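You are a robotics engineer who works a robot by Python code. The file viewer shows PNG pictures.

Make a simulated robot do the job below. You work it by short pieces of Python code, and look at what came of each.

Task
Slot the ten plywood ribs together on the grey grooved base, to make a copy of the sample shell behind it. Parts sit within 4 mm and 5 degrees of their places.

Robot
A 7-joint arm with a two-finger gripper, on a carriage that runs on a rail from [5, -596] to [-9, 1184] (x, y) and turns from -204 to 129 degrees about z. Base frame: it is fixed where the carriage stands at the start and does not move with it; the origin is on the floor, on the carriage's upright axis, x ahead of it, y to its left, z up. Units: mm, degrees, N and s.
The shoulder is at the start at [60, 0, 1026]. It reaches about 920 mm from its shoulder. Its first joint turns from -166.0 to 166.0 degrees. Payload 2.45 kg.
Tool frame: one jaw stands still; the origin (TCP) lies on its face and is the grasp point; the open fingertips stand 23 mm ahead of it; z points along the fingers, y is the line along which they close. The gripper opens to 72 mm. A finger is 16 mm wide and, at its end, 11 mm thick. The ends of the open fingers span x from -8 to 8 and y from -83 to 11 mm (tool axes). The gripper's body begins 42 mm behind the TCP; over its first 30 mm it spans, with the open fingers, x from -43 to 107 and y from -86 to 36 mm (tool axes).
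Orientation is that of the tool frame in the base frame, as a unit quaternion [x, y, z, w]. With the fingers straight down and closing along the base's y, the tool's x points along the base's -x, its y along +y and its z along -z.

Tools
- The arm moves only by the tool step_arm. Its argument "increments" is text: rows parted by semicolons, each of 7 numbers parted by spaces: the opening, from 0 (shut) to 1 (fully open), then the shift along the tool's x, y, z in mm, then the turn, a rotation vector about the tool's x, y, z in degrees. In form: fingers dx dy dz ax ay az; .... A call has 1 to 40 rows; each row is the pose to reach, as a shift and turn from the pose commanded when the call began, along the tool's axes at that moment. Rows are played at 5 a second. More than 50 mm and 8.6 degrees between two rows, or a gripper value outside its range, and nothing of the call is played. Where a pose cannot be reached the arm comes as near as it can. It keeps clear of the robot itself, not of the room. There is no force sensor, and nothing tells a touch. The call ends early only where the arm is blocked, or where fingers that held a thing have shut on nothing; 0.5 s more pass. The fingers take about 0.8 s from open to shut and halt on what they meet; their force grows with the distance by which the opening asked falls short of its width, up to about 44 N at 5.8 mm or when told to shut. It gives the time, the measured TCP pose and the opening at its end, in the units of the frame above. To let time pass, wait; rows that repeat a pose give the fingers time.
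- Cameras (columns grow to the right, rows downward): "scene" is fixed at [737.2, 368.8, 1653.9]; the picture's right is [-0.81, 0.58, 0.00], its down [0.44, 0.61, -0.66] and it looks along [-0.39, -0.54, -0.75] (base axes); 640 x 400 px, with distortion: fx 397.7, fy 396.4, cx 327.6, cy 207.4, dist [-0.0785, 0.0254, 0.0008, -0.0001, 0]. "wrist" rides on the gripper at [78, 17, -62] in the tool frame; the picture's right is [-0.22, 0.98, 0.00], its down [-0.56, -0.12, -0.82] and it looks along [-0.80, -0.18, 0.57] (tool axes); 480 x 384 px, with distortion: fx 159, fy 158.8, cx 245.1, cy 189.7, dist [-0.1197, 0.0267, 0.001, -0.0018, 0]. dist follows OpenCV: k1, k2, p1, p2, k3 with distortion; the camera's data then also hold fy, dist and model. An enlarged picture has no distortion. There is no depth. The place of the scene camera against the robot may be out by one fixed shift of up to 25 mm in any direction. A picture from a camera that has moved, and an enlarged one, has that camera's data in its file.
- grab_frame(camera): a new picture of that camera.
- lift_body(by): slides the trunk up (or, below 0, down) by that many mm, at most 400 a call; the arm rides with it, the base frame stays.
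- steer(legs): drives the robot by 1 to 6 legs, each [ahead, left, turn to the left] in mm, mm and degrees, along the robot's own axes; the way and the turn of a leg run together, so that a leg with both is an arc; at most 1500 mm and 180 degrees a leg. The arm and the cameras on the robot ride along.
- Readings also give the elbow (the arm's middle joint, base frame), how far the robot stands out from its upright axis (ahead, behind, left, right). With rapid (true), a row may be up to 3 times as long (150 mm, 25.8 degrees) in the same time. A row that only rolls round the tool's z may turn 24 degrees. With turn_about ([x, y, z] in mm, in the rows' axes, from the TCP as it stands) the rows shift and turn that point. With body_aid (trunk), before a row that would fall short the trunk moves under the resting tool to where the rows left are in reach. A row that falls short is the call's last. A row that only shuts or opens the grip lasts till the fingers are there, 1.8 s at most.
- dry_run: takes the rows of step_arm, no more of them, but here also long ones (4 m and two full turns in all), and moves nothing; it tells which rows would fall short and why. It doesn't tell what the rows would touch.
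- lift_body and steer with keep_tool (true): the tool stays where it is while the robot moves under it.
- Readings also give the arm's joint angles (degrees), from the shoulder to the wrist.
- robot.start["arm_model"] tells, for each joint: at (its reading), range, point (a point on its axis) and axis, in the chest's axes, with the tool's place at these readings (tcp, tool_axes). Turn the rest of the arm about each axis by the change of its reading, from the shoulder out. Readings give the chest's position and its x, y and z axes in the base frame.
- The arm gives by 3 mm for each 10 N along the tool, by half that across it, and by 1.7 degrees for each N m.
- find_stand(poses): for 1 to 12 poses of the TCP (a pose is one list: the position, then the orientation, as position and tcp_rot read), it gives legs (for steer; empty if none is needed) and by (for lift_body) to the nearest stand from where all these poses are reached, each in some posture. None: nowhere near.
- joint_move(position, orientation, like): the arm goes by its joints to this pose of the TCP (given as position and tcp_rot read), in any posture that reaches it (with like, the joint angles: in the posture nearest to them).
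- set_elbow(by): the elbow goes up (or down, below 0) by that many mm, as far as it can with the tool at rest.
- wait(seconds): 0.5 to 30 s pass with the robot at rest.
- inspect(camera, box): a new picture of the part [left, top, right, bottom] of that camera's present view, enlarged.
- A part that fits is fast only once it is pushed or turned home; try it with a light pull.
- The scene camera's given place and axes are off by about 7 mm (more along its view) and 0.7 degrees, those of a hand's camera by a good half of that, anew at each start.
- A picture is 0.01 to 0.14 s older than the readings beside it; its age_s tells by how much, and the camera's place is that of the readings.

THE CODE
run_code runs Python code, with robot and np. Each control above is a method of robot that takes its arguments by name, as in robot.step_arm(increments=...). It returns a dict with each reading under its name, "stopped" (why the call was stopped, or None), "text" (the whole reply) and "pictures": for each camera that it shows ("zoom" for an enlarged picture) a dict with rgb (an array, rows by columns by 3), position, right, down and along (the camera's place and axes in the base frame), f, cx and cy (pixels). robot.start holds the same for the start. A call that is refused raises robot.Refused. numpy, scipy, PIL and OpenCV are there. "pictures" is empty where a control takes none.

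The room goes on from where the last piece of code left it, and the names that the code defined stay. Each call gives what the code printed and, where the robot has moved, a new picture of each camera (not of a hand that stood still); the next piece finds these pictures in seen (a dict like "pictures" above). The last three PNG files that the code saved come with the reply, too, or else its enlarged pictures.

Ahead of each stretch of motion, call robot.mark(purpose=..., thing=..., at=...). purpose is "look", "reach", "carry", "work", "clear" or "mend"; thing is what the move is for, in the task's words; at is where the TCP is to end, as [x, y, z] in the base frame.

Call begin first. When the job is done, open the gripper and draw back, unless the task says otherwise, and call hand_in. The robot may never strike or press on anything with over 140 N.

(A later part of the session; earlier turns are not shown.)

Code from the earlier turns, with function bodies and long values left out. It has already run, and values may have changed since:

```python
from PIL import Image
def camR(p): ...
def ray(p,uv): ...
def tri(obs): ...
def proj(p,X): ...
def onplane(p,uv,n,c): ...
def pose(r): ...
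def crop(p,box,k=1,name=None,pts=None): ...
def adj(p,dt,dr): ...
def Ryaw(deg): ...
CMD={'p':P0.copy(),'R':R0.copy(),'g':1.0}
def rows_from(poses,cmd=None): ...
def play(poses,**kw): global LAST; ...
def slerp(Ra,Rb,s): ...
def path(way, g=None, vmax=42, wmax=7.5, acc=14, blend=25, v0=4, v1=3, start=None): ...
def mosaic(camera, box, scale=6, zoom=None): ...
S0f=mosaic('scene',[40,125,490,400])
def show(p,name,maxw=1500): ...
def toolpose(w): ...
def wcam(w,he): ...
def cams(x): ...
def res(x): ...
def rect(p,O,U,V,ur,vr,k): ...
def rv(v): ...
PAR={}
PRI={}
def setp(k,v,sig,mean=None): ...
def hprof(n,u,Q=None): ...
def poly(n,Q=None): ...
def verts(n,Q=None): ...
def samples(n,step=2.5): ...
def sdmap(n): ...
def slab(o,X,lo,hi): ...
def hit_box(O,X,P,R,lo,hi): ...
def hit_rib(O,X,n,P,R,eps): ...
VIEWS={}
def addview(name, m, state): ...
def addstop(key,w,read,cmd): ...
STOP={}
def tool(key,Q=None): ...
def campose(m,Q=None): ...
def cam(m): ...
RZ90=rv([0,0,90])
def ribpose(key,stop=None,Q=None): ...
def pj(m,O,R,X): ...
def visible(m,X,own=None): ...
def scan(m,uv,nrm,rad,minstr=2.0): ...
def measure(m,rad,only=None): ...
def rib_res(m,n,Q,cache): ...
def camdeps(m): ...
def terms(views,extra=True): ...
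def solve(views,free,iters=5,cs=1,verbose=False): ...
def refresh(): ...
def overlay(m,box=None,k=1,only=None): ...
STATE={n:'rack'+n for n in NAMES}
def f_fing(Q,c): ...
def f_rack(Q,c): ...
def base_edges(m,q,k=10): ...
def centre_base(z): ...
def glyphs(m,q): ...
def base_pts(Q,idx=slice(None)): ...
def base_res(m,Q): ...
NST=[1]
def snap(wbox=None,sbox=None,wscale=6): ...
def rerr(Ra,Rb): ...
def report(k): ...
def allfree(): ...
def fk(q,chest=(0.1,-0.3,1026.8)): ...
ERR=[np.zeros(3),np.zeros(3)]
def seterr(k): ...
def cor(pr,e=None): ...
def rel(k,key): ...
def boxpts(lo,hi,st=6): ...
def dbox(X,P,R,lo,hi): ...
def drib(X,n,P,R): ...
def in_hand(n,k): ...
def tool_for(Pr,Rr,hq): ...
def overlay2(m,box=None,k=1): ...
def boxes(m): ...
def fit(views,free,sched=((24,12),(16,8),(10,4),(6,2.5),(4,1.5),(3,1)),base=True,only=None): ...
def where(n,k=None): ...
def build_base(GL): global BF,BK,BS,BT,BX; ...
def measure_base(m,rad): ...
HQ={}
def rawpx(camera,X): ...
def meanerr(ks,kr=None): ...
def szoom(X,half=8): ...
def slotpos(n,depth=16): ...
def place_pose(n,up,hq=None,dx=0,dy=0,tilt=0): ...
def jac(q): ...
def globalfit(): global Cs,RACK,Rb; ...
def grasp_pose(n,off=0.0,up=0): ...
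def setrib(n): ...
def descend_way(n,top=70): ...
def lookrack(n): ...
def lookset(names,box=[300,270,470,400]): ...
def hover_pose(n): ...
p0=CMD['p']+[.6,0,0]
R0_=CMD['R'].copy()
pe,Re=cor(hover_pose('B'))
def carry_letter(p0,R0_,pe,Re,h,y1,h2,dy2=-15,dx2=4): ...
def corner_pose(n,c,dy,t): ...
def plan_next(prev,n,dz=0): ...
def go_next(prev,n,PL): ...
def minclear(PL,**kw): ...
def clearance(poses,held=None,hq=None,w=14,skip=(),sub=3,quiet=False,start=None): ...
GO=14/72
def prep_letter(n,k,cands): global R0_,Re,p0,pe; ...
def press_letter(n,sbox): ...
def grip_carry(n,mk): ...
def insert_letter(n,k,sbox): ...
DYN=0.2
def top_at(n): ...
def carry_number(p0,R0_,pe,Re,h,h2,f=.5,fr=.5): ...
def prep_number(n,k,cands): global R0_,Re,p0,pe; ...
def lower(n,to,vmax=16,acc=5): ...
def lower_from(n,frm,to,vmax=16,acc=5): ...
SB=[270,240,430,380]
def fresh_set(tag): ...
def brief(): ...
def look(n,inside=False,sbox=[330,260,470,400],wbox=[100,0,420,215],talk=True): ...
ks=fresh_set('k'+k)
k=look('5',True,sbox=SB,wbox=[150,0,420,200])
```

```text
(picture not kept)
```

```python
def plan_next(prev,n,dz=0):
    p0,R0_=CMD['p'].copy(),CMD['R'].copy();ty=R0_[:,1]
    w=descend_way(n,62);pt,Re=w[0]
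    a=p0+3*ty+[1,0,62];mid=(a+pt)/2;mid[2]=max(pt[2],a[2])+dz-(0.15*(pt[2]-a[2]) if pt[2]>a[2] else 0)
    return path([(p0+3*ty+[0,0,6],R0_),(a,R0_),(mid,slerp(R0_,Re,.5))]+w,g=GO,blend=[3,28,70,22,6],acc=9,v1=2,wmax=8.2)
def next_rib(prev,n,dz=0):
    ERR[0]=np.array([-.5,-.3,-.6]);ERR[1]=np.array([0.25,0,-.05]);setrib(prev)
    PL=plan_next(prev,n,dz);o=minclear(PL,skip=prev+n);o2=minclear(PL)
    assert min(o['fing'][:4])>=3 and min(o2['body'])>=6 and min(o2['fing'][4:-4])>=8
    d=robot.dry_run(increments=rows_from(PL))['text'];assert 'every row is in reach' in d,d
    return go_next(prev,n,PL)
k=next_rib('5','4')
s=lookset('ABCDE5',[250,255,470,400])
prep_number('4',k,[(70,22),(80,22),(60,22)])
```

```text
{'fing': [4, 4, 9, 23, 32, 40, 45, 45, 45, 45, 45, 45, 45, 45, 45, 45, 41, 39], 'body': [27, 37, 45, 45, 45, 45, 45, 45, 45, 45, 45, 45, 45, 45, 45, 45, 45, 45]}
{'fing': [0, 2, 2, 22, 32, 40, 45, 45, 45, 45, 45, 43, 38, 34, 14, 3, 1, 0], 'body': [25, 35, 45, 45, 45, 45, 45, 45, 45, 45, 45, 45, 45, 45, 45, 45, 32, 26]}
rows 1 stopped None | cmd [508.45  57.42 929.01] read [507.4  57.8 927.3] d [-1.05  0.38 -1.71] drot [-0.02  0.03  0.08] w 13.9 t 77.5
rows 18 stopped None | cmd [ 569.11 -171.44  977.83] read [ 569.4 -171.9  977.4] d [ 0.29 -0.46 -0.43] drot [0.09 0.24 0.28] w 13.9 t 81.4
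[0.8, -0.6, 1025.3]
W35 374 med 0.35 | 
stop 35 tool [ 569.27 -170.98  977.62] [-0.15  0.57  0.7 ] 
  tool-cmd [ 0.16  0.46 -0.21] [0.1  0.49 0.17]  tool-read [-0.13  0.92  0.22] [ 0.01  0.25 -0.11]  tool-cam [0.6  0.4  0.17] [ 0.07  0.06 -0.12]
TCP in rib frame [  3.65 -14.25 104.32] rot [-0.15  0.56  0.17]
aim z 103.93738261505246
Sx64 1950 med 0.08 | 
rib A off its place [ 0.05  0.25 -0.03] rot [-0.06 -0.04 -0.08]
rib B off its place [0.08 0.25 0.09] rot [-0.07 -0.04 -0.07]
rib C off its place [-0.02  0.15 -0.12] rot [-0.1  -0.02 -0.06]
rib D off its place [-0.01  0.05 -0.12] rot [-0.15 -0.02 -0.04]
rib E off its place [-0.04  0.04 -0.09] rot [-0.14 -0.03 -0.  ]
rib 5 off its place [-0.49  0.24  0.03] rot [-0.05 -0.   -0.02]
gap 0.8495532886567116 [ 568.39 -171.44  977.83] [ 508.12  101.67 1059.16]
(70, 22) {'fing': [45, 45, 45, 45, 45, 45, 45, 45, 45, 45, 45, 45, 45, 45, 45, 45, 45], 'body': [45, 45, 45, 45, 45, 45, 45, 45, 45, 45, 45, 45, 45, 45, 45, 45, 45], 'rib': [-13, -1, 15, 33, 42, 41, 37, 39, 45, 45, 38, 24, 19, 17, 22, 14, 8]}
(80, 22) {'fing': [45, 45, 45, 45, 45, 45, 45, 45, 45, 45, 45, 45, 45, 45, 45, 45, 45], 'body': [45, 45, 45, 45, 45, 45, 45, 45, 45, 45, 45, 45, 45, 45, 45, 45, 45], 'rib': [-13, -1, 15, 37, 45, 45, 40, 41, 45, 45, 39, 25, 19, 17, 22, 14, 8]}
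(60, 22) {'fing': [45, 45, 45, 45, 45, 45, 45, 45, 45, 45, 45, 45, 45, 45, 45, 45, 45], 'body': [45, 45, 45, 45, 45, 45, 45, 45, 45, 45, 45, 45, 45, 45, 45, 45, 45], 'rib': [-13, -2, 14, 30, 38, 37, 34, 37, 45, 45, 37, 23, 19, 17, 23, 13, 8]}
final {'fing': [3], 'body': [24], 'rib': [-1]}
at 81 s; pictures: scene, wrist, z.png
```

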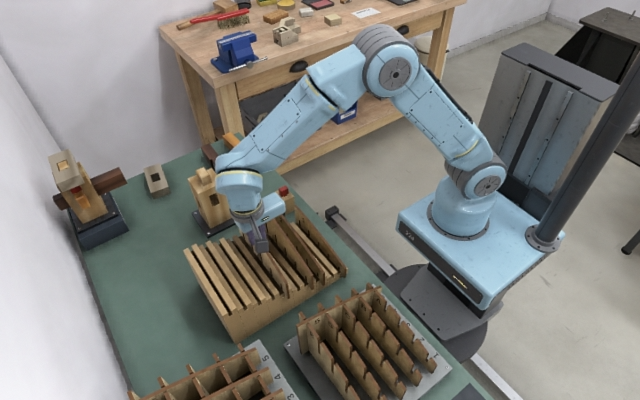

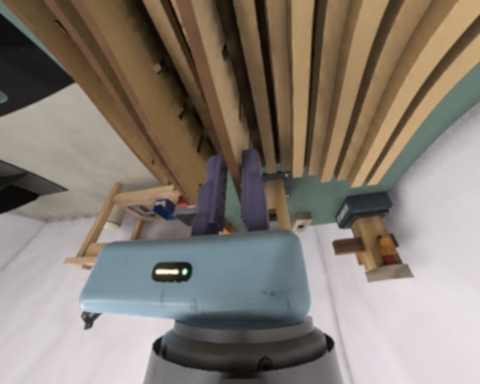

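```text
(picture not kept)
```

```python
grip_carry('4',lambda:carry_number(p0,R0_,pe,Re,60,25))
SB=[270,230,450,400]
k=look('4',sbox=SB,wbox=[120,0,420,220])
```

```text
rows 1 stopped None | cmd [ 568.39 -171.44  977.83] read [ 569.5 -171.6  977.5] d [ 1.11 -0.16 -0.33] drot [0.09 0.24 0.28] w 5.8 t 82.2
rows 17 stopped None | cmd [ 508.12  101.67 1059.16] read [ 507.1   99.8 1058.9] d [-1.02 -1.87 -0.26] drot [-0.19  0.03  0.03] w 5.8 t 86.1
[-0.9, 0.2, 1026.5]
W36 1740 med 0.29 | S36 480 med 0.14 | 
W36 1773 med 0.19 | S36 2018 med 0.10 | 
stop 36 tool [ 506.13  101.72 1059.32] [-0.66 -0.17  0.67] 
  tool-cmd [-1.99  0.05  0.16] [-0.39  0.09  0.12]  tool-read [-0.97  1.92  0.42] [-0.2   0.06  0.09]  tool-cam [-0.08  0.47 -0.65] [0.04 0.02 0.  ]
hand [  -2.78   14.48 -104.93    0.15   -0.14    0.03] slip [ 0.02 -0.04 -0.61  0.01 -0.06 -0.02]
rib 4 off its place [ -1.13  -0.95 132.27] rot [-0.53  0.    0.16]
   A [ 0.14  0.17 -0.02] [-0.1  -0.06 -0.09]
   B [0.09 0.19 0.1 ] [-0.1 -0.  -0.1]
   C [-0.04  0.14  0.04] [-0.11  0.03 -0.07]
   D [ 0.01  0.14 -0.03] [-0.1  -0.02 -0.05]
   E [-0.05  0.18 -0.02] [-0.09 -0.03 -0.01]
   5 [-0.51  0.18 -0.15] [-0.06  0.    0.  ]
at 86 s; pictures: scene, wrist, z.png
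```

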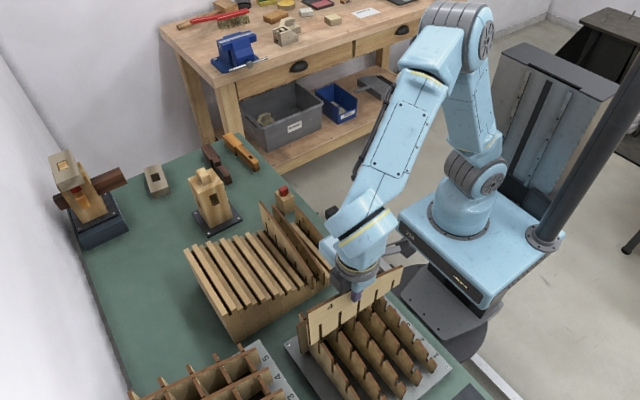

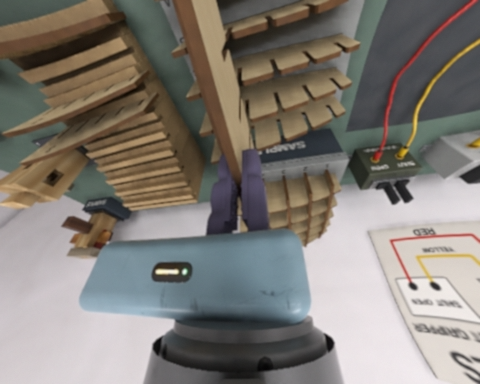

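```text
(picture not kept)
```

```python
ERR[0]=np.array([-.7,-.1,-.3]);ERR[1]=np.array([-.28,0,0])
lower_from('4',128,68)
SB=[270,240,440,400]
k=look('4',True,sbox=SB,wbox=[120,0,420,200],talk=False)
```

```text
rows 7 stopped None | cmd [507.97 101.99 995.38] read [507.7 100.6 993.2] d [-0.27 -1.39 -2.18] drot [0.07 0.17 0.06] w 5.8 t 87.8
[-0.7, 0.2, 1026.5]
W37 1465 med 0.27 | S37 319 med 0.16 | 
W37 1471 med 0.20 | S37 1748 med 0.10 | 
stop 37 tool [506.41 102.11 994.05] [ 0.01 -0.05  0.63] 
  tool-cmd [-1.56  0.12 -1.33] [-0.15  0.12  0.12]  tool-read [-1.29  1.51  0.85] [-0.22 -0.05  0.06]  tool-cam [-0.38 -1.05 -0.48] [0.01 0.05 0.01]
hand [  -2.78   14.6  -104.4     0.11   -0.1     0.01] slip [ 0.01  0.12  0.53 -0.04  0.04 -0.03]
rib 4 off its place [-1.19  0.66 67.52] rot [0.09 0.08 0.1 ]
at 88 s; pictures: scene, wrist, z.png
```

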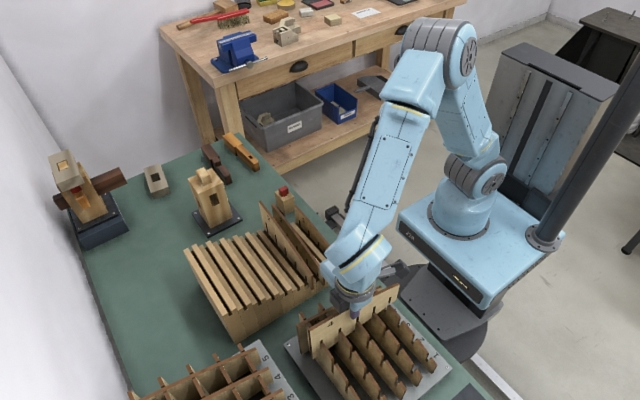

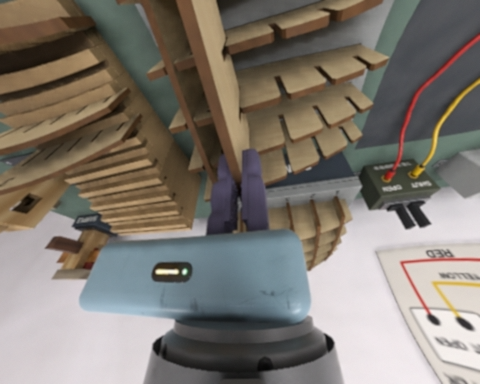

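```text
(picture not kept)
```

```python
def lock_h(n): return hprof(n,-88)/2
def finish_number(n,k,sbox):
    seterr(k);ERR[0][2]=-.6;ERR[1][2]*=.5
    h=lock_h(n);lower_from(n,h+2,h-12,vmax=8,acc=3)
    k=look(n,True,sbox=sbox,wbox=[120,0,420,200],talk=False);d,a=where(n,k)
    assert d[2]<h-10.3 and abs(a).max()<.9 and abs(d[0])<1.1,'not entered as planned'
    robot.mark(purpose='work',thing='rib '+n,at=[float(v) for v in place_pose(n,0)[0]])
    ERR[0][0]+=.5*d[0];ERR[0][2]=-.3
    lower(n,-1.8,vmax=12,acc=4)
    return look(n,True,sbox=sbox,wbox=[120,0,420,200])
k=finish_number('4',k,SB)
```

```text
rows 4 stopped None | cmd [509.03 101.69 977.29] read [508.8  99.4 976.2] d [-0.23 -2.29 -1.09] drot [0.16 0.25 0.1 ] w 5.8 t 88.9
[-0.7, 0.2, 1026.5]
W38 1364 med 0.81 | S38 334 med 0.29 | 
W38 1331 med 0.20 | S38 1725 med 0.11 | 
stop 38 tool [508.18 101.28 976.33] [ 0.06 -0.05  0.66] 
  tool-cmd [-0.85 -0.41 -0.96] [-0.    0.19  0.19]  tool-read [-0.62  1.88  0.13] [-0.17 -0.05  0.09]  tool-cam [-0.32 -0.76 -0.67] [-0.03  0.04 -0.02]
hand [  -2.74   14.55 -104.13    0.13   -0.08    0.04] slip [ 0.03 -0.05  0.27  0.01  0.02  0.04]
rib 4 off its place [ 0.63 -0.08 50.06] rot [0.13 0.09 0.17]
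rib 4 off its place [ 0.63 -0.08 50.06] rot [0.13 0.09 0.17]
rows 7 stopped None | cmd [508.65 101.63 924.78] read [509.2 101.8 926.3] d [0.55 0.17 1.52] drot [0.03 0.15 0.14] w 5.8 t 90.7
[-1.0, 0.1, 1026.6]
W39 877 med 0.62 | S39 173 med 0.21 | 
W39 884 med 0.21 | S39 1548 med 0.09 | 
stop 39 tool [507.35 102.3  926.7 ] [-0.05 -0.12  0.55] 
  tool-cmd [-1.3   0.67  1.92] [-0.13  0.14  0.11]  tool-read [-1.85  0.5   0.4 ] [-0.16 -0.01 -0.02]  tool-cam [-0.24 -0.33  0.06] [-0.01 -0.03 -0.08]
hand [  -2.79   14.41 -104.43    0.12   -0.09    0.08] slip [-0.04 -0.14 -0.3  -0.01 -0.01  0.03]
rib 4 off its place [0.07 0.72 0.12] rot [0.02 0.01 0.08]
   A [0.13 0.12 0.04] [-0.04 -0.   -0.03]
   B [0.02 0.11 0.1 ] [-0.1   0.01 -0.01]
   C [-0.06  0.17 -0.  ] [-0.09  0.01 -0.01]
   D [-0.    0.27 -0.12] [-0.05  0.01  0.01]
   E [-0.01  0.22 -0.06] [-0.12  0.03  0.02]
   5 [0.28 0.17 0.13] [-0.1   0.02 -0.03]
at 91 s; pictures: scene, wrist, z.png
```

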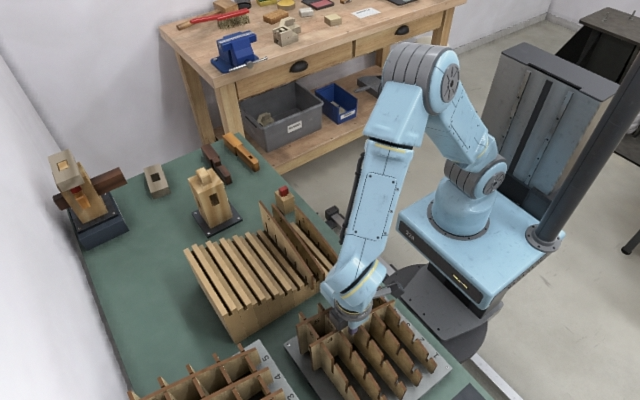

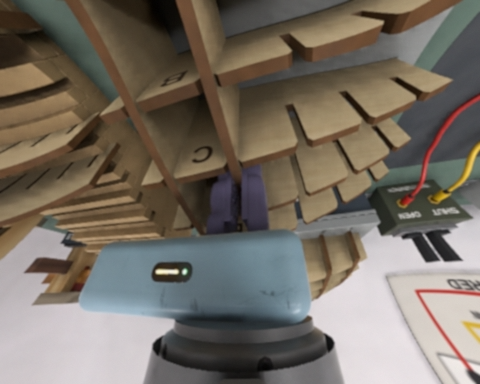

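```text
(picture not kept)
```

```python
k=next_rib('4','3',5)
s=lookset('ABCDE54',[250,255,470,400])
prep_number('3',k,[(70,30),(90,30),(90,35)])
```

```text
{'fing': [4, 4, 7, 22, 30, 31, 32, 44, 45, 45, 45, 45, 45, 45, 40, 20, 8, 6], 'body': [24, 33, 45, 45, 45, 45, 45, 45, 45, 45, 45, 45, 45, 45, 45, 45, 45, 45]}
{'fing': [1, 3, 2, 22, 30, 31, 32, 44, 45, 45, 45, 45, 40, 35, 14, 3, 1, 0], 'body': [24, 33, 45, 45, 45, 45, 45, 45, 45, 45, 45, 45, 45, 45, 45, 45, 34, 28]}
rows 1 stopped None | cmd [508.65 101.63 924.78] read [508.4 100.8 923.2] d [-0.25 -0.83 -1.58] drot [0.03 0.15 0.14] w 13.9 t 91.4
rows 18 stopped None | cmd [ 505.16 -172.04  943.36] read [ 505.  -171.7  942.7] d [-0.16  0.34 -0.66] drot [ 0.01  0.32 -0.14] w 13.9 t 95.3
[-0.8, 0.1, 1026.4]
W40 334 med 0.28 | 
stop 40 tool [ 505.43 -171.68  942.64] [-0.29  0.57  0.44] 
  tool-cmd [ 0.26  0.37 -0.71] [-0.04  0.49 -0.1 ]  tool-read [ 0.43  0.02 -0.06] [-0.05  0.17  0.04]  tool-cam [ 1.07  0.35 -1.28] [ 0.03 -0.04 -0.15]
TCP in rib frame [  3.77 -14.34  95.34] rot [-0.29  0.57 -0.1 ]
aim z 95.45118615087515
Sx73 2017 med 0.08 | 
rib A off its place [0.07 0.22 0.03] rot [-0.03  0.03 -0.01]
rib B off its place [0.11 0.24 0.13] rot [-0.06  0.01  0.01]
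rib C off its place [ 0.    0.17 -0.08] rot [-0.11  0.03  0.02]
rib D off its place [ 0.    0.06 -0.13] rot [-0.19  0.04  0.04]
rib E off its place [-0.01  0.04 -0.17] rot [-0.19  0.02  0.02]
rib 5 off its place [ 0.29  0.21 -0.08] rot [-0.04 -0.   -0.05]
rib 4 off its place [0.04 0.68 0.07] rot [ 0.05 -0.01  0.08]
gap 0.9671587644670678 [ 504.34 -172.04  943.36] [ 507.78  145.66 1039.08]
(70, 30) {'fing': [14, 18, 34, 45, 45, 45, 45, 45, 45, 45, 45, 45, 45, 45, 45, 45, 45], 'body': [45, 45, 45, 45, 45, 45, 45, 45, 45, 45, 45, 45, 45, 45, 45, 45, 45], 'rib': [-12, -1, 15, 23, 29, 37, 37, 44, 45, 42, 27, 16, 15, 22, 25, 14, 8]}
(90, 30) {'fing': [14, 19, 36, 45, 45, 45, 45, 45, 45, 45, 45, 45, 45, 45, 45, 45, 45], 'body': [45, 45, 45, 45, 45, 45, 45, 45, 45, 45, 45, 45, 45, 45, 45, 45, 45], 'rib': [-12, 0, 16, 24, 34, 45, 45, 45, 45, 43, 30, 16, 15, 22, 25, 14, 8]}
(90, 35) {'fing': [14, 19, 36, 45, 45, 45, 45, 45, 45, 45, 45, 45, 45, 45, 45, 45, 45], 'body': [45, 45, 45, 45, 45, 45, 45, 45, 45, 45, 45, 45, 45, 45, 45, 45, 45], 'rib': [-12, 0, 16, 24, 35, 45, 45, 45, 45, 45, 32, 21, 20, 27, 29, 14, 8]}
final {'fing': [3], 'body': [17], 'rib': [-1]}
at 95 s; pictures: scene, wrist, z.png
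```

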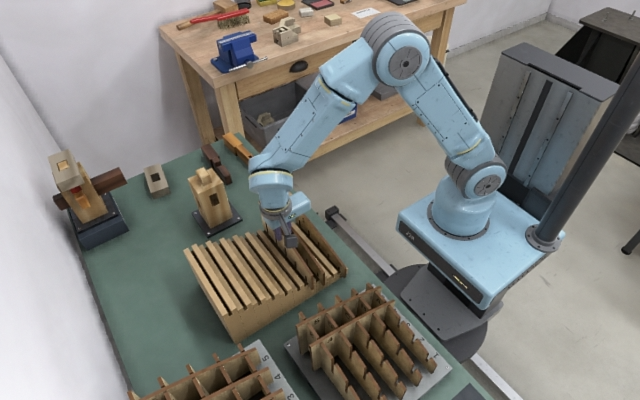

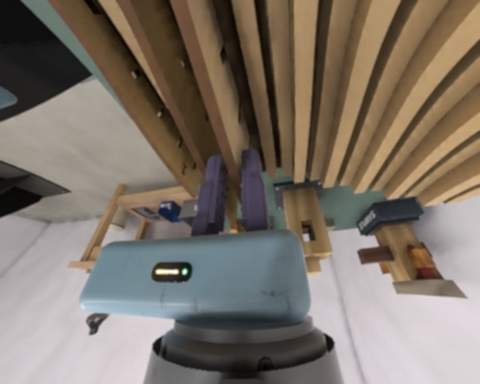

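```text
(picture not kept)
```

```python
ERR[0]=np.array([-1.5,.2,-.2]);ERR[1]=np.array([-.2,.1,.08]);pe,Re=cor(place_pose('3',top_at('3')+6,dy=DYN))
minclear(carry_number(p0,R0_,pe,Re,75,35),held='3',w=6)
grip_carry('3',lambda:carry_number(p0,R0_,pe,Re,75,35))
SB=[280,250,470,400]
k=look('3',sbox=SB,wbox=[120,0,420,220],talk=False)
```

```text
{'fing': [13, 18, 35, 45, 45, 45, 45, 45, 45, 45, 45, 45, 45, 45, 45, 45, 45], 'body': [45, 45, 45, 45, 45, 45, 45, 45, 45, 45, 45, 45, 45, 45, 45, 45, 45], 'rib': [-12, 0, 16, 23, 31, 41, 41, 45, 45, 44, 29, 20, 20, 27, 29, 14, 8]}
rows 1 stopped None | cmd [ 504.34 -172.04  943.36] read [ 503.6 -172.6  942.4] d [-0.74 -0.56 -0.96] drot [-0.24  0.24 -0.22] w 5.9 t 96.1
rows 17 stopped None | cmd [ 508.48  145.56 1038.68] read [ 507.9  144.7 1036.1] d [-0.58 -0.86 -2.58] drot [-0.14  0.06 -0.07] w 5.9 t 100.0
[0.4, 1.0, 1024.8]
W41 1517 med 0.29 | S41 371 med 0.17 | 
W41 1525 med 0.18 | S41 1837 med 0.09 | 
stop 41 tool [ 507.08  144.66 1037.1 ] [-0.11 -0.3   0.29] 
  tool-cmd [-1.4  -0.9  -1.57] [-0.24  0.1  -0.13]  tool-read [-0.82 -0.04  1.  ] [-0.1   0.04 -0.06]  tool-cam [-0.36  0.35 -0.99] [0.04 0.02 0.01]
hand [ -2.79  15.12 -95.86   0.31  -0.14   0.08] slip [ 0.01  0.31 -0.57  0.02 -0.06  0.03]
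rib 3 off its place [ -0.23  -0.91 119.03] rot [ 0.02  0.02 -0.18]
at 100 s; pictures: scene, wrist, z.png
```

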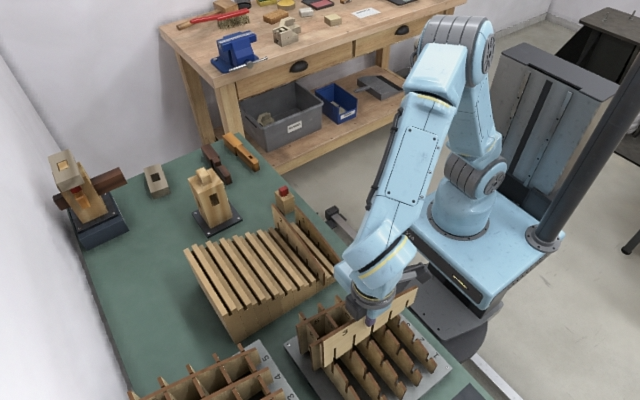

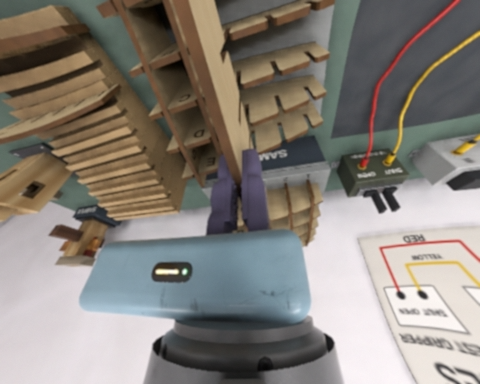

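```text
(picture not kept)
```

```python
def seat_number(n,k,sbox):
    seterr(k);ERR[0]=np.array([.5*ERR[0][0]-.25,.5*ERR[0][1]+.05,-.8]);ERR[1]=np.array([.5*ERR[1][0]-.05,.12,.4*ERR[1][2]+.03])
    h=lock_h(n);t=top_at(n)
    A=path([cor(place_pose(n,t+2,dy=DYN)),cor(place_pose(n,h+4,dy=DYN))],g=0,vmax=15,acc=4,v0=3,v1=5,blend=2)
    A+=[cor(place_pose(n,h+u,dy=DYN))+(0,) for u in(-.5,-5,-9)]
    r=play(A);print(r['chest position'])
    k=look(n,True,sbox=sbox,wbox=[100,0,420,200],talk=False);d,a=where(n,k)
    assert d[2]<h-7 and abs(a).max()<.9 and abs(d[0])<1.1,'not entered as planned'
    return press_number(n,d,sbox)
def press_number(n,d,sbox):
    robot.mark(purpose='work',thing='rib '+n,at=[float(v) for v in place_pose(n,0)[0]])
    ERR[0][0]+=.5*d[0];ERR[0][2]=-.3
    lower(n,-1.8,vmax=12,acc=4)
    return look(n,True,sbox=sbox,wbox=[100,0,420,200])
k=seat_number('3',k,SB)
```

```text
rows 10 stopped None | cmd [508.22 146.28 966.06] read [509.1 145.5 965.1] d [ 0.88 -0.78 -0.96] drot [-0.04  0.1  -0.14] w 5.9 t 102.4
[0.1, -0.2, 1026.6]
W42 1138 med 0.36 | S42 211 med 0.15 | 
W42 1149 med 0.19 | S42 1494 med 0.09 | 
stop 42 tool [507.22 145.77 966.03] [-0.05 -0.31  0.28] 
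  tool-cmd [-1.01 -0.5  -0.03] [-0.09  0.13 -0.2 ]  tool-read [-1.88  0.27  0.93] [-0.05  0.03 -0.06]  tool-cam [-0.33 -0.46 -0.38] [-0.01 -0.02 -0.14]
hand [ -2.78  15.19 -95.49   0.26  -0.09   0.06] slip [ 0.01  0.06  0.37 -0.05  0.05 -0.02]
rib 3 off its place [-0.15  0.29 48.33] rot [ 0.02 -0.04 -0.2 ]
rib 3 off its place [-0.15  0.29 48.33] rot [ 0.02 -0.04 -0.2 ]
rows 7 stopped None | cmd [508.45 146.19 916.19] read [508.1 145.5 917.6] d [-0.35 -0.69  1.41] drot [-0.1   0.05 -0.16] w 5.9 t 104.0
[0.0, -0.2, 1026.6]
W43 762 med 0.61 | S43 135 med 0.18 | 
W43 769 med 0.19 | S43 1359 med 0.08 | 
stop 43 tool [507.42 145.88 917.72] [-0.08 -0.25  0.33] 
  tool-cmd [-1.03 -0.32  1.53] [-0.18  0.15 -0.17]  tool-read [-0.68  0.38  0.12] [-0.08  0.09 -0.02]  tool-cam [-0.23  0.01 -0.92] [ 0.06  0.04 -0.13]
hand [ -2.78  15.33 -95.3    0.23  -0.06   0.13] slip [ 0.    0.14  0.19 -0.03  0.02  0.07]
rib 3 off its place [-0.2   0.31  0.23] rot [-0.03 -0.01 -0.08]
   A [0.04 0.39 0.05] [-0.07  0.06  0.03]
   B [0.17 0.37 0.13] [-0.07 -0.14  0.01]
   C [ 0.08  0.3  -0.01] [-0.06 -0.07  0.01]
   D [ 0.05  0.27 -0.12] [-0.04 -0.04  0.05]
   E [-0.03  0.12 -0.07] [-0.08 -0.02  0.04]
   4 [-0.27  0.23 -0.32] [-0.02  0.07 -0.01]
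   5 [-0.05  0.09 -0.32] [-0.04  0.   -0.02]
at 104 s; pictures: scene, wrist, z.png
```

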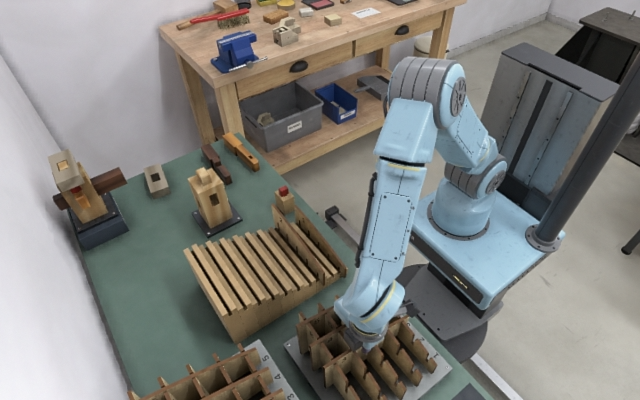

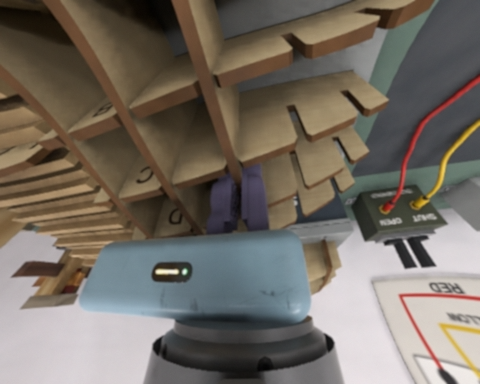

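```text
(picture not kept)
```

```python
DEP=2.
k=next_rib('3','2',5)
s=lookset('ABCDE543',[250,255,470,400])
def prep_number(n,k,cands):
    global p0,R0_,pe,Re
    HQ[n]=in_hand(n,k);P,R=tool(k);Pr,Rr=ribpose('rack'+n);gap=(Rr.T@(P-Pr))[0]-2.8
    p0=CMD['p']-[np.clip(gap*.85,-2,2) if abs(gap)>.5 else 0,0,0];R0_=CMD['R'].copy()
    ERR[0]=np.array([-1.4,-.3,-.6]);ERR[1]=np.array([-.2,.1,0]);pe,Re=cor(place_pose(n,top_at(n)+6,dy=DYN));print('gap',gap,p0,pe)
    for c in cands: print(c,end=' ');minclear(carry_number(p0,R0_,pe,Re,*c),held=n,w=6)
    print('final',end=' ');minclear([cor(place_pose(n,-1))+(0,)],held=n,start=dict(p=pe,R=Re))
def carry_number(p0,R0_,pe,Re,h,h2,hm=0,f=.5,fr=.5):
    a=p0+[0,0,h];b=pe+[0,0,h2];m=a+(b-a)*f;m[2]=max(a[2],b[2])+hm
    return path([(a,R0_),(m,slerp(R0_,Re,fr)),(b,Re),(pe,Re)],g=0,blend=[min(40,h-25),70,min(25,h2-4)],acc=10,v1=2,wmax=8.2,vmax=42)
prep_number('2',k,[(80,42,20),(90,45,20),(90,50,15)])
```

```text
{'fing': [4, 5, 5, 18, 24, 25, 24, 29, 40, 45, 45, 45, 45, 45, 45, 45, 40, 34], 'body': [18, 27, 44, 45, 45, 45, 45, 45, 45, 45, 45, 45, 45, 45, 45, 45, 45, 45]}
{'fing': [1, 3, 3, 18, 24, 25, 24, 29, 40, 45, 45, 45, 43, 37, 17, 3, 1, 0], 'body': [18, 27, 44, 45, 45, 45, 45, 45, 45, 45, 45, 45, 45, 45, 45, 45, 38, 32]}
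rows 1 stopped None | cmd [508.45 146.19 916.19] read [507.7 145.  914.9] d [-0.75 -1.19 -1.29] drot [-0.1   0.05 -0.16] w 13.9 t 104.7
rows 18 stopped None | cmd [ 473.16 -172.36  919.43] read [ 473.5 -173.1  919.7] d [ 0.34 -0.74  0.27] drot [0.17 0.   0.1 ] w 13.9 t 108.7
[0.1, -0.2, 1026.8]
W44 210 med 0.15 | 
stop 44 tool [ 473.24 -173.41  919.97] [-0.03  0.27  0.69] 
  tool-cmd [ 0.08 -1.05  0.54] [0.21 0.19 0.14]  tool-read [-0.26 -0.31  0.27] [0.05 0.19 0.04]  tool-cam [ 0.53  0.14 -0.2 ] [ 0.02 -0.03  0.08]
TCP in rib frame [  3.54 -15.75  85.67] rot [-0.03  0.25  0.14]
aim z 84.52562256981629
Sx80 2058 med 0.08 | 
rib A off its place [-0.02  0.36  0.02] rot [-0.07 -0.09  0.03]
rib B off its place [0.03 0.32 0.16] rot [-0.07 -0.09  0.06]
rib C off its place [-0.06  0.2   0.01] rot [-0.1  -0.02  0.08]
rib D off its place [-0.06  0.09 -0.01] rot [-0.13 -0.02  0.11]
rib E off its place [-0.04  0.04  0.02] rot [-0.12 -0.03  0.07]
rib 5 off its place [ 0.03  0.26 -0.01] rot [-0.03 -0.01 -0.04]
rib 4 off its place [0.02 0.64 0.03] rot [ 0.2  -0.01  0.07]
rib 3 off its place [-0.36  0.14  0.21] rot [ 0.   -0.01 -0.05]
gap 0.7350616268413996 [ 472.53 -172.36  919.43] [ 509.4   190.07 1013.81]
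(80, 42, 20) {'fing': [37, 45, 45, 45, 45, 45, 45, 45, 45, 45, 45, 45, 45, 45, 45, 45, 45], 'body': [45, 45, 45, 45, 45, 45, 45, 45, 45, 45, 45, 45, 45, 45, 45, 45, 45], 'rib': [-14, -1, 16, 40, 44, 38, 44, 45, 45, 42, 24, 24, 27, 34, 31, 15, 8]}
(90, 45, 20) {'fing': [36, 45, 45, 45, 45, 45, 45, 45, 45, 45, 45, 45, 45, 45, 45, 45, 45, 45], 'body': [45, 45, 45, 45, 45, 45, 45, 45, 45, 45, 45, 45, 45, 45, 45, 45, 45, 45], 'rib': [-14, -2, 15, 37, 45, 45, 45, 45, 45, 45, 36, 26, 27, 29, 36, 29, 14, 8]}
(90, 50, 15) {'fing': [36, 45, 45, 45, 45, 45, 45, 45, 45, 45, 45, 45, 45, 45, 45, 45, 45, 45], 'body': [45, 45, 45, 45, 45, 45, 45, 45, 45, 45, 45, 45, 45, 45, 45, 45, 45, 45], 'rib': [-14, -2, 15, 38, 45, 45, 45, 45, 45, 45, 36, 28, 29, 33, 40, 29, 14, 8]}
final {'fing': [5], 'body': [13], 'rib': [-1]}
at 109 s; pictures: scene, wrist, z.png
```

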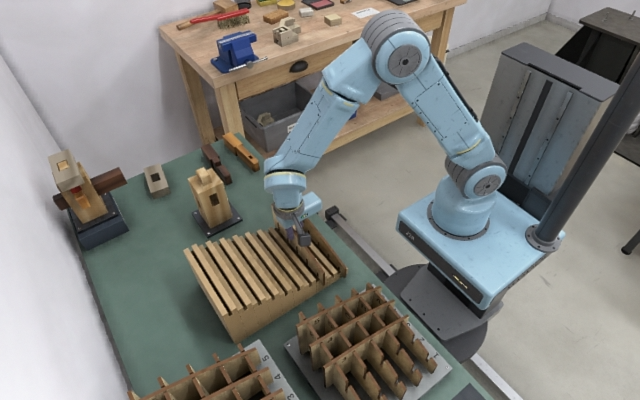

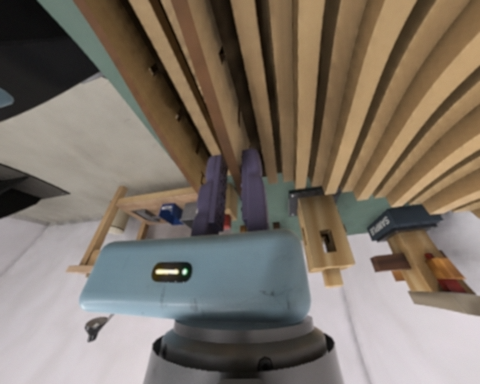

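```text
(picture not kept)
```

```python
grip_carry('2',lambda:carry_number(p0,R0_,pe,Re,80,40,20))
SB=[290,260,480,400]
k=look('2',sbox=SB,wbox=[80,0,400,220],talk=False)
```

```text
rows 1 stopped None | cmd [ 472.53 -172.36  919.43] read [ 473.3 -173.2  919.7] d [ 0.77 -0.84  0.27] drot [0.17 0.   0.1 ] w 6.2 t 109.4
rows 17 stopped None | cmd [ 509.4   190.07 1013.81] read [ 509.7  189.1 1012. ] d [ 0.3  -0.97 -1.81] drot [ 0.21 -0.31 -0.15] w 6.2 t 113.3
[0.1, -0.2, 1026.5]
W45 1410 med 0.26 | S45 247 med 0.16 | 
W45 1408 med 0.15 | S45 1645 med 0.10 | 
stop 45 tool [ 507.8   189.38 1013.58] [ 0.21 -0.31  0.47] 
  tool-cmd [-1.6  -0.69 -0.23] [ 0.08 -0.16 -0.02]  tool-read [-1.9   0.28  1.58] [-0.13  0.15  0.13]  tool-cam [-1.05  0.37 -0.27] [-0.    0.07 -0.03]
hand [ -2.75  15.99 -85.69  -0.02  -0.1    0.04] slip [ 0.05  0.17 -0.01 -0.05 -0.02 -0.01]
rib 2 off its place [  0.01   0.27 105.66] rot [ 0.3  -0.31 -0.03]
at 113 s; pictures: scene, wrist, z.png
```

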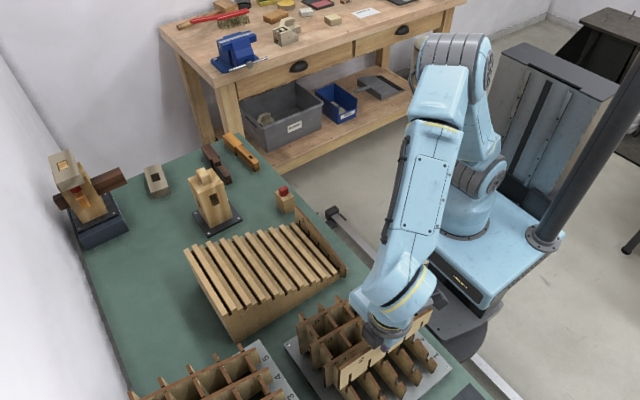

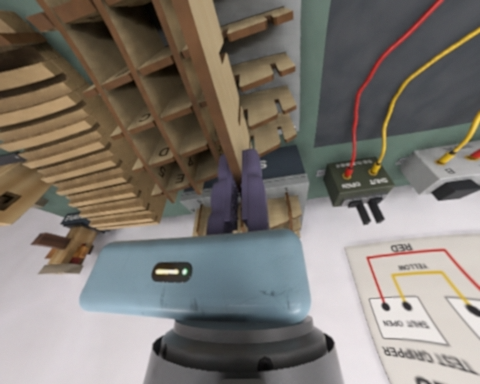

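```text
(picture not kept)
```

```python
k=seat_number('2',k,SB)
```

```text
rows 9 stopped None | cmd [509.32 190.08 947.59] read [507.8 189.  946.1] d [-1.52 -1.08 -1.49] drot [-0.04 -0.   -0.14] w 6.2 t 115.5
[0.2, -0.2, 1026.5]
W46 822 med 0.87 | S46 148 med 0.20 | 
W46 822 med 0.15 | S46 1366 med 0.10 | 
stop 46 tool [507.3  189.61 946.39] [-0.19 -0.07  0.46] 
  tool-cmd [-2.02 -0.47 -1.2 ] [-0.11  0.04 -0.02]  tool-read [-0.5   0.61  0.29] [-0.07  0.04  0.12]  tool-cam [ 0.06 -0.05 -0.22] [ 0.12  0.01 -0.05]
hand [ -2.76  15.95 -85.57   0.    -0.08   0.07] slip [-0.01 -0.04  0.11  0.02  0.03  0.02]
rib 2 off its place [-0.81 -0.11 38.67] rot [-0.13 -0.06 -0.01]
rib 2 off its place [-0.81 -0.11 38.67] rot [-0.13 -0.06 -0.01]
rows 6 stopped None | cmd [509.67 190.05 906.22] read [509.5 189.8 907.2] d [-0.17 -0.25  0.98] drot [-0.06  0.02 -0.11] w 6.2 t 116.9
[-0.1, -0.2, 1026.6]
W47 522 med 1.14 | S47 86 med 0.11 | 
W47 528 med 0.17 | S47 1291 med 0.08 | 
stop 47 tool [508.05 190.01 907.8 ] [-0.19 -0.04  0.51] 
  tool-cmd [-1.62 -0.04  1.58] [-0.14  0.1   0.05]  tool-read [-1.45  0.21  0.6 ] [-0.08  0.08  0.17]  tool-cam [-0.23  0.95  0.83] [ 0.14 -0.06 -0.16]
hand [ -2.75  16.06 -85.48   0.09  -0.07   0.04] slip [ 0.01  0.11  0.09  0.09  0.01 -0.03]
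rib 2 off its place [-0.24  0.27  0.17] rot [-0.14  0.06  0.01]
   A [0.03 0.26 0.08] [-0.02  0.01  0.04]
   B [0.05 0.2  0.  ] [-0.03 -0.02  0.04]
   C [-0.09  0.11 -0.05] [-0.06  0.01  0.05]
   D [-0.03  0.09 -0.07] [-0.05  0.    0.03]
   E [-0.    0.09 -0.03] [-0.06  0.01  0.04]
   3 [-0.16  0.04 -0.01] [-0.03 -0.02 -0.03]
   4 [-0.44  0.18 -0.08] [-0.03  0.09  0.01]
   5 [-0.18  0.13 -0.19] [-0.06  0.02 -0.  ]
at 117 s; pictures: scene, wrist, z.png
```

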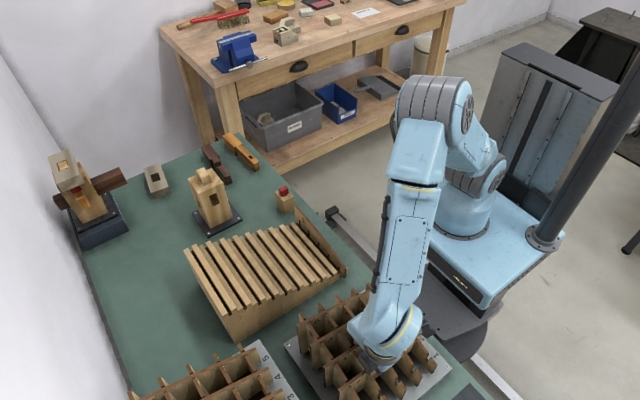

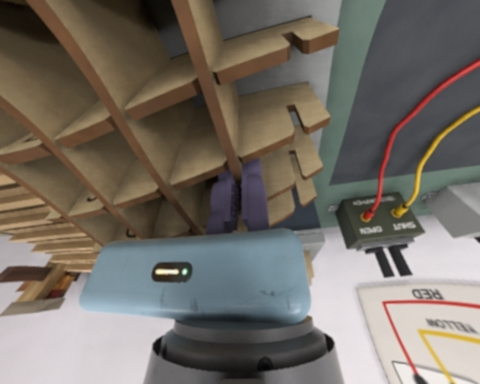

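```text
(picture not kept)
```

```python
DEP=-1.
k=next_rib('2','1',25)
s=lookset('ABCDE5432',[250,255,470,400])
prep_number('1',k,[(90,50,40),(100,55,40),(90,45,50)])
```

```text
{'fing': [6, 6, 7, 17, 25, 27, 30, 32, 36, 45, 45, 45, 45, 45, 45, 40, 25, 19], 'body': [14, 24, 41, 45, 45, 45, 45, 45, 45, 45, 45, 45, 45, 45, 45, 45, 45, 45]}
{'fing': [1, 3, 5, 17, 25, 27, 30, 32, 36, 45, 45, 45, 45, 44, 20, 3, 1, 0], 'body': [14, 24, 41, 45, 45, 45, 45, 45, 45, 45, 45, 45, 45, 45, 45, 45, 43, 37]}
rows 1 stopped None | cmd [509.67 190.05 906.22] read [510. 190. 906.] d [ 0.33 -0.05 -0.22] drot [-0.06  0.02 -0.11] w 13.7 t 117.5
rows 18 stopped None | cmd [ 409.21 -172.94  878.96] read [ 408.3 -174.2  878. ] d [-0.91 -1.26 -0.96] drot [ 0.09 -0.08 -0.22] w 13.7 t 121.6
[0.0, -0.2, 1026.6]
W48 87 med 0.17 | 
stop 48 tool [ 409.11 -173.5   878.25] [-0.07  0.06  0.48] 
  tool-cmd [-0.1  -0.56 -0.7 ] [ 0.19 -0.02 -0.07]  tool-read [0.81 0.7  0.25] [0.1  0.06 0.15]  tool-cam [ 0.21 -0.24 -0.59] [-0.05  0.01 -0.01]
TCP in rib frame [  3.38 -15.27  69.94] rot [-0.06  0.05 -0.07]
aim z 70.04350769097796
Sx87 2065 med 0.09 | 
rib A off its place [0.02 0.24 0.12] rot [-0.  0.  0.]
rib B off its place [0.07 0.19 0.15] rot [-0.02 -0.02  0.  ]
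rib C off its place [-0.02  0.09  0.07] rot [-0.06 -0.01  0.03]
rib D off its place [-0.    0.02  0.07] rot [-0.1   0.01  0.03]
rib E off its place [0.01 0.   0.03] rot [-0.08  0.01  0.03]
rib 5 off its place [-0.17  0.2  -0.06] rot [-0.06  0.01 -0.05]
rib 4 off its place [-0.17  0.62  0.04] rot [ 0.22 -0.01  0.03]
rib 3 off its place [-0.17  0.08  0.09] rot [-0.01 -0.01 -0.05]
rib 2 off its place [0.12 0.01 0.04] rot [ 0.02 -0.02  0.02]
gap 0.5827449750509719 [ 408.72 -172.94  878.96] [508.49 234.05 978.01]
(90, 50, 40) {'fing': [22, 34, 45, 45, 45, 45, 45, 45, 45, 45, 45, 45, 45, 45, 45, 45, 45, 45], 'body': [45, 45, 45, 45, 45, 45, 45, 45, 45, 45, 45, 45, 45, 45, 45, 45, 45, 45], 'rib': [-12, -1, 16, 40, 45, 45, 45, 45, 45, 45, 39, 30, 29, 33, 40, 29, 14, 9]}
(100, 55, 40) {'fing': [22, 34, 45, 45, 45, 45, 45, 45, 45, 45, 45, 45, 45, 45, 45, 45, 45, 45], 'body': [45, 45, 45, 45, 45, 45, 45, 45, 45, 45, 45, 45, 45, 45, 45, 45, 45, 45], 'rib': [-12, 0, 17, 43, 45, 45, 45, 45, 45, 45, 42, 34, 34, 38, 44, 30, 15, 9]}
(90, 45, 50) {'fing': [22, 34, 45, 45, 45, 45, 45, 45, 45, 45, 45, 45, 45, 45, 45, 45, 45, 45], 'body': [45, 45, 45, 45, 45, 45, 45, 45, 45, 45, 45, 45, 45, 45, 45, 45, 45, 45], 'rib': [-12, -1, 16, 40, 45, 45, 45, 45, 45, 45, 41, 31, 28, 31, 37, 29, 14, 9]}
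final {'fing': [4], 'body': [7], 'rib': [-1]}
at 122 s; pictures: scene, wrist, z.png
```

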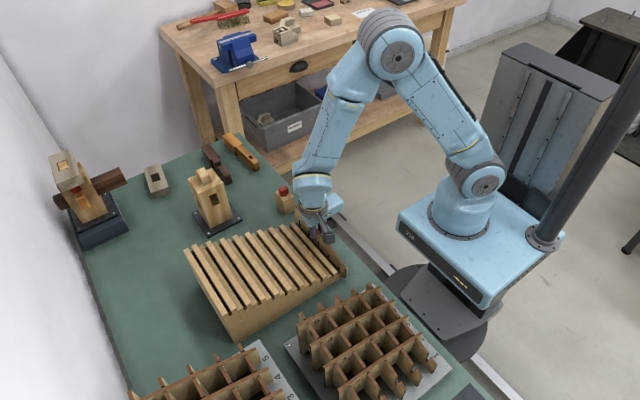

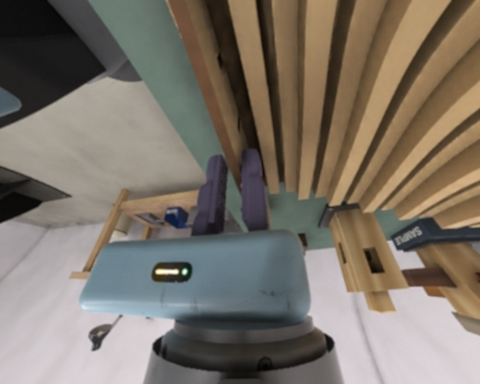

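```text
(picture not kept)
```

```python
ERR[0]=np.array([-1.7,-.5,-.6]);ERR[1]=np.array([-.1,0,0]);pe,Re=cor(place_pose('1',top_at('1')+5,dy=DYN))
o=minclear(carry_number(p0,R0_,pe,Re,80,45,40),held='1',w=6);assert min(o['rib'][3:-2])>18
grip_carry('1',lambda:carry_number(p0,R0_,pe,Re,80,45,40))
SB=[290,270,490,400]
k=look('1',sbox=SB,wbox=[60,0,380,220],talk=False)
```

```text
{'fing': [22, 33, 45, 45, 45, 45, 45, 45, 45, 45, 45, 45, 45, 45, 45, 45, 45, 45], 'body': [45, 45, 45, 45, 45, 45, 45, 45, 45, 45, 45, 45, 45, 45, 45, 45, 45, 45], 'rib': [-12, -1, 16, 37, 45, 41, 45, 45, 45, 45, 34, 25, 24, 28, 35, 27, 13, 8]}
rows 1 stopped None | cmd [ 408.72 -172.94  878.96] read [ 409.  -175.1  878.6] d [ 0.28 -2.16 -0.36] drot [ 0.09 -0.08 -0.06] w 6.0 t 122.6
rows 18 stopped None | cmd [508.79 234.25 977.01] read [508.6 233.2 977.3] d [-0.19 -1.05  0.29] drot [ 0.08 -0.04 -0.03] w 6.0 t 126.5
[0.2, -0.2, 1026.7]
W49 1165 med 0.23 | S49 75 med 0.10 | 
W49 1166 med 0.15 | S49 1462 med 0.09 | 
stop 49 tool [507.17 234.65 977.14] [-0.07  0.06  0.49] 
  tool-cmd [-1.62  0.4   0.12] [-0.1   0.14 -0.  ]  tool-read [-1.43  1.45 -0.16] [-0.18  0.18  0.03]  tool-cam [-0.14 -0.2  -0.8 ] [ 0.01 -0.07 -0.04]
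hand [ -2.72  15.54 -70.22   0.18  -0.12   0.06] slip [ 0.08  0.2  -0.29  0.12 -0.04  0.01]
rib 1 off its place [-0.28  1.17 84.79] rot [0.04 0.26 0.01]
at 127 s; pictures: scene, wrist, z.png
```

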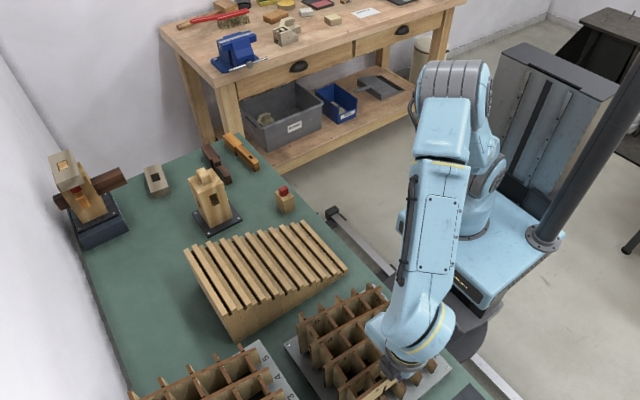

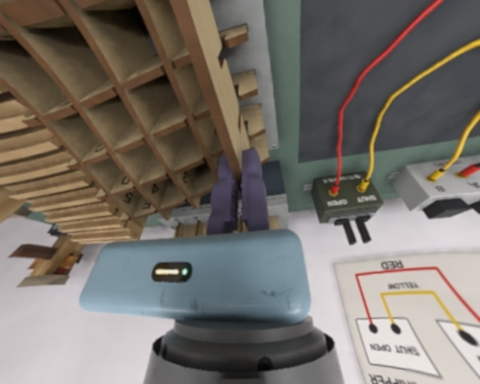

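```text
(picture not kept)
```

```python
n='1';DYN=0.15
ERR[0]=np.array([-1.55,.2,-.7]);ERR[1]=np.array([-.1,.1,0])
h=lock_h(n);t=top_at(n)
A=path([cor(place_pose(n,t+1,dy=DYN)),cor(place_pose(n,h+4,dy=DYN))],g=0,vmax=15,acc=4,v0=3,v1=5,blend=2)
A+=[cor(place_pose(n,h+u,dy=DYN))+(0,) for u in(-.5,-5,-9)]
r=play(A)
k=look(n,True,sbox=SB,wbox=[60,0,380,200],talk=False);d,a=where(n,k)
assert d[2]<h-7 and abs(a).max()<.9 and abs(d[0])<1.1,'not entered as planned'
k=press_number(n,d,SB)
```

```text
rows 8 stopped None | cmd [508.71 233.48 921.66] read [509.1 232.6 919.6] d [ 0.39 -0.88 -2.06] drot [ 0.12  0.07 -0.02] w 6.0 t 128.6
W50 456 med 0.22 | S50 21 med 0.23 | 
W50 464 med 0.18 | S50 1307 med 0.08 | 
stop 50 tool [507.53 233.67 921.07] [-0.04 -0.07  0.46] 
  tool-cmd [-1.17  0.2  -0.59] [-0.03  0.22 -0.02]  tool-read [-1.57  1.07  1.47] [-0.15  0.15  0.  ]  tool-cam [-0.22  0.85 -0.81] [ 0.11 -0.05  0.04]
hand [ -2.68  15.5  -69.8   -0.01  -0.07   0.09] slip [ 0.04 -0.04  0.42 -0.19  0.05  0.03]
rib 1 off its place [ 0.27  0.27 29.1 ] rot [ 0.02 -0.07  0.01]
rib 1 off its place [ 0.27  0.27 29.1 ] rot [ 0.02 -0.07  0.01]
rows 5 stopped None | cmd [508.78 233.38 890.45] read [508.7 233.1 892.3] d [-0.08 -0.28  1.85] drot [ 0.07 -0.01 -0.11] w 6.0 t 129.7
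[-0.3, -0.4, 1026.4]
W51 236 med 0.20 | S51 10 med 0.10 | 
W51 240 med 0.14 | S51 1274 med 0.08 | 
stop 51 tool [507.46 233.6  892.55] [-0.02 -0.01  0.4 ] 
  tool-cmd [-1.32  0.23  2.1 ] [-0.07  0.1  -0.05]  tool-read [-1.24  0.5   0.25] [-0.14  0.11  0.06]  tool-cam [-1.19 -1.04 -1.07] [ 0.06 -0.09 -0.06]
hand [ -2.7   15.56 -69.94   0.07  -0.08   0.09] slip [-0.02  0.06 -0.15  0.07 -0.01  0.  ]
rib 1 off its place [0.04 0.21 0.45] rot [ 0.04  0.07 -0.05]
   A [0.06 0.18 0.08] [-0.02 -0.07  0.01]
   B [0.09 0.18 0.1 ] [ 0.01 -0.05 -0.04]
   C [-0.01  0.08  0.02] [-0.01 -0.01 -0.01]
   D [0.02 0.05 0.03] [-0.03 -0.01 -0.05]
   E [ 0.05 -0.01 -0.  ] [-0.04 -0.01 -0.04]
   2 [ 0.15 -0.    0.11] [-0.01 -0.06 -0.  ]
   3 [-0.04 -0.    0.02] [-0.01 -0.03 -0.  ]
   4 [-0.42  0.2  -0.16] [ 0.09  0.07 -0.05]
   5 [-0.22  0.14 -0.11] [-0.05  0.01 -0.03]
at 130 s; pictures: scene, wrist, z.png
```

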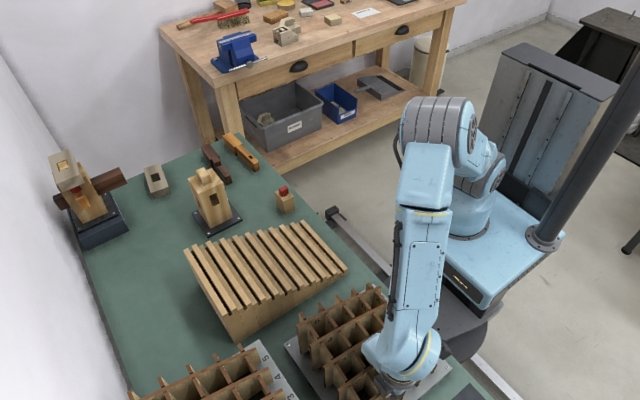

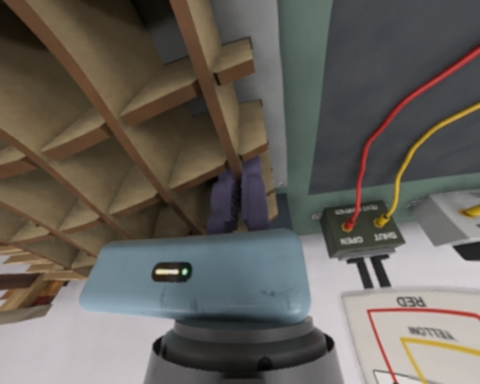

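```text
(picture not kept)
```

```python
setrib('1');p0,R0_=CMD['p'].copy(),CMD['R'].copy();pe=np.array([410,185,1075.])
PL=path([(p0+[0,3,6],R0_),(p0+[1,3,85],R0_),(pe,R0_)],g=GO,blend=[3,40],acc=9,v1=2)
PL=[(p,R,GO if p[2]<985 else 1.0) for p,R,g in PL]
o=minclear(PL,skip='1');assert min(o['fing'])>=3 and min(o['body'])>=5
robot.mark(purpose='clear',thing='rib 1',at=[float(v) for v in pe])
play([(p0,R0_,GO)]);r=play(PL)
ks=fresh_set('end');k,vs=snap([60,0,400,240],[40,125,490,400])
fit(vs,['st'+k],((24,12),(16,8)))
for kk in ks: PRI[kk][1][:]=[3,3,3,2,2,2]
fit(vs,['st'+k]+ks,((14,6),(10,4),(6,2.5),(4,1.5),(3,1)));brief()
show(VIEWS['W'+k]['rgb'][::-1,::-1].copy(),'a.png',1400)
show(np.vstack([S0f['rgb'],VIEWS['S'+k]['rgb']]),'b.png',1700)
```

```text
{'fing': [4, 5, 5, 25, 45, 45, 45, 45, 45, 45], 'body': [8, 18, 36, 45, 45, 45, 45, 45, 45, 45]}
rows 1 stopped None | cmd [508.78 233.38 890.45] read [509.1 233.2 888.6] d [ 0.32 -0.18 -1.85] drot [ 0.07 -0.01 -0.11] w 13.9 t 130.9
rows 10 stopped None | cmd [ 410.  185. 1075.] read [ 410.9  182.7 1074.1] d [ 0.9 -2.3 -0.9] drot [-0.04 -0.24 -0.23] w 71.5 t 133.4
W52 1869 med 0.43 | 
W52 1994 med 0.14 | S52 2110 med 0.10 | 
   A [-0.19  0.    0.2 ] [-0.07  0.24 -0.06]
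   B [-0.15 -0.08  0.3 ] [-0.09  0.17 -0.08]
   C [-0.27 -0.15  0.2 ] [-0.08  0.18 -0.07]
   D [-0.09 -0.16  0.11] [-0.03  0.08 -0.08]
   E [ 0.04 -0.22  0.12] [-0.04  0.01 -0.06]
   1 [ 0.19 -0.44  0.21] [ 0.   -0.01 -0.09]
   2 [0.24 0.04 0.16] [ 0.04 -0.12  0.01]
   3 [0.01 0.15 0.2 ] [ 0.01 -0.03 -0.05]
   4 [-0.04  0.65  0.16] [ 0.47 -0.02  0.04]
   5 [-0.03  0.29  0.17] [ 0.03 -0.04  0.  ]
at 133 s; pictures: scene, wrist, a.png, b.png
```

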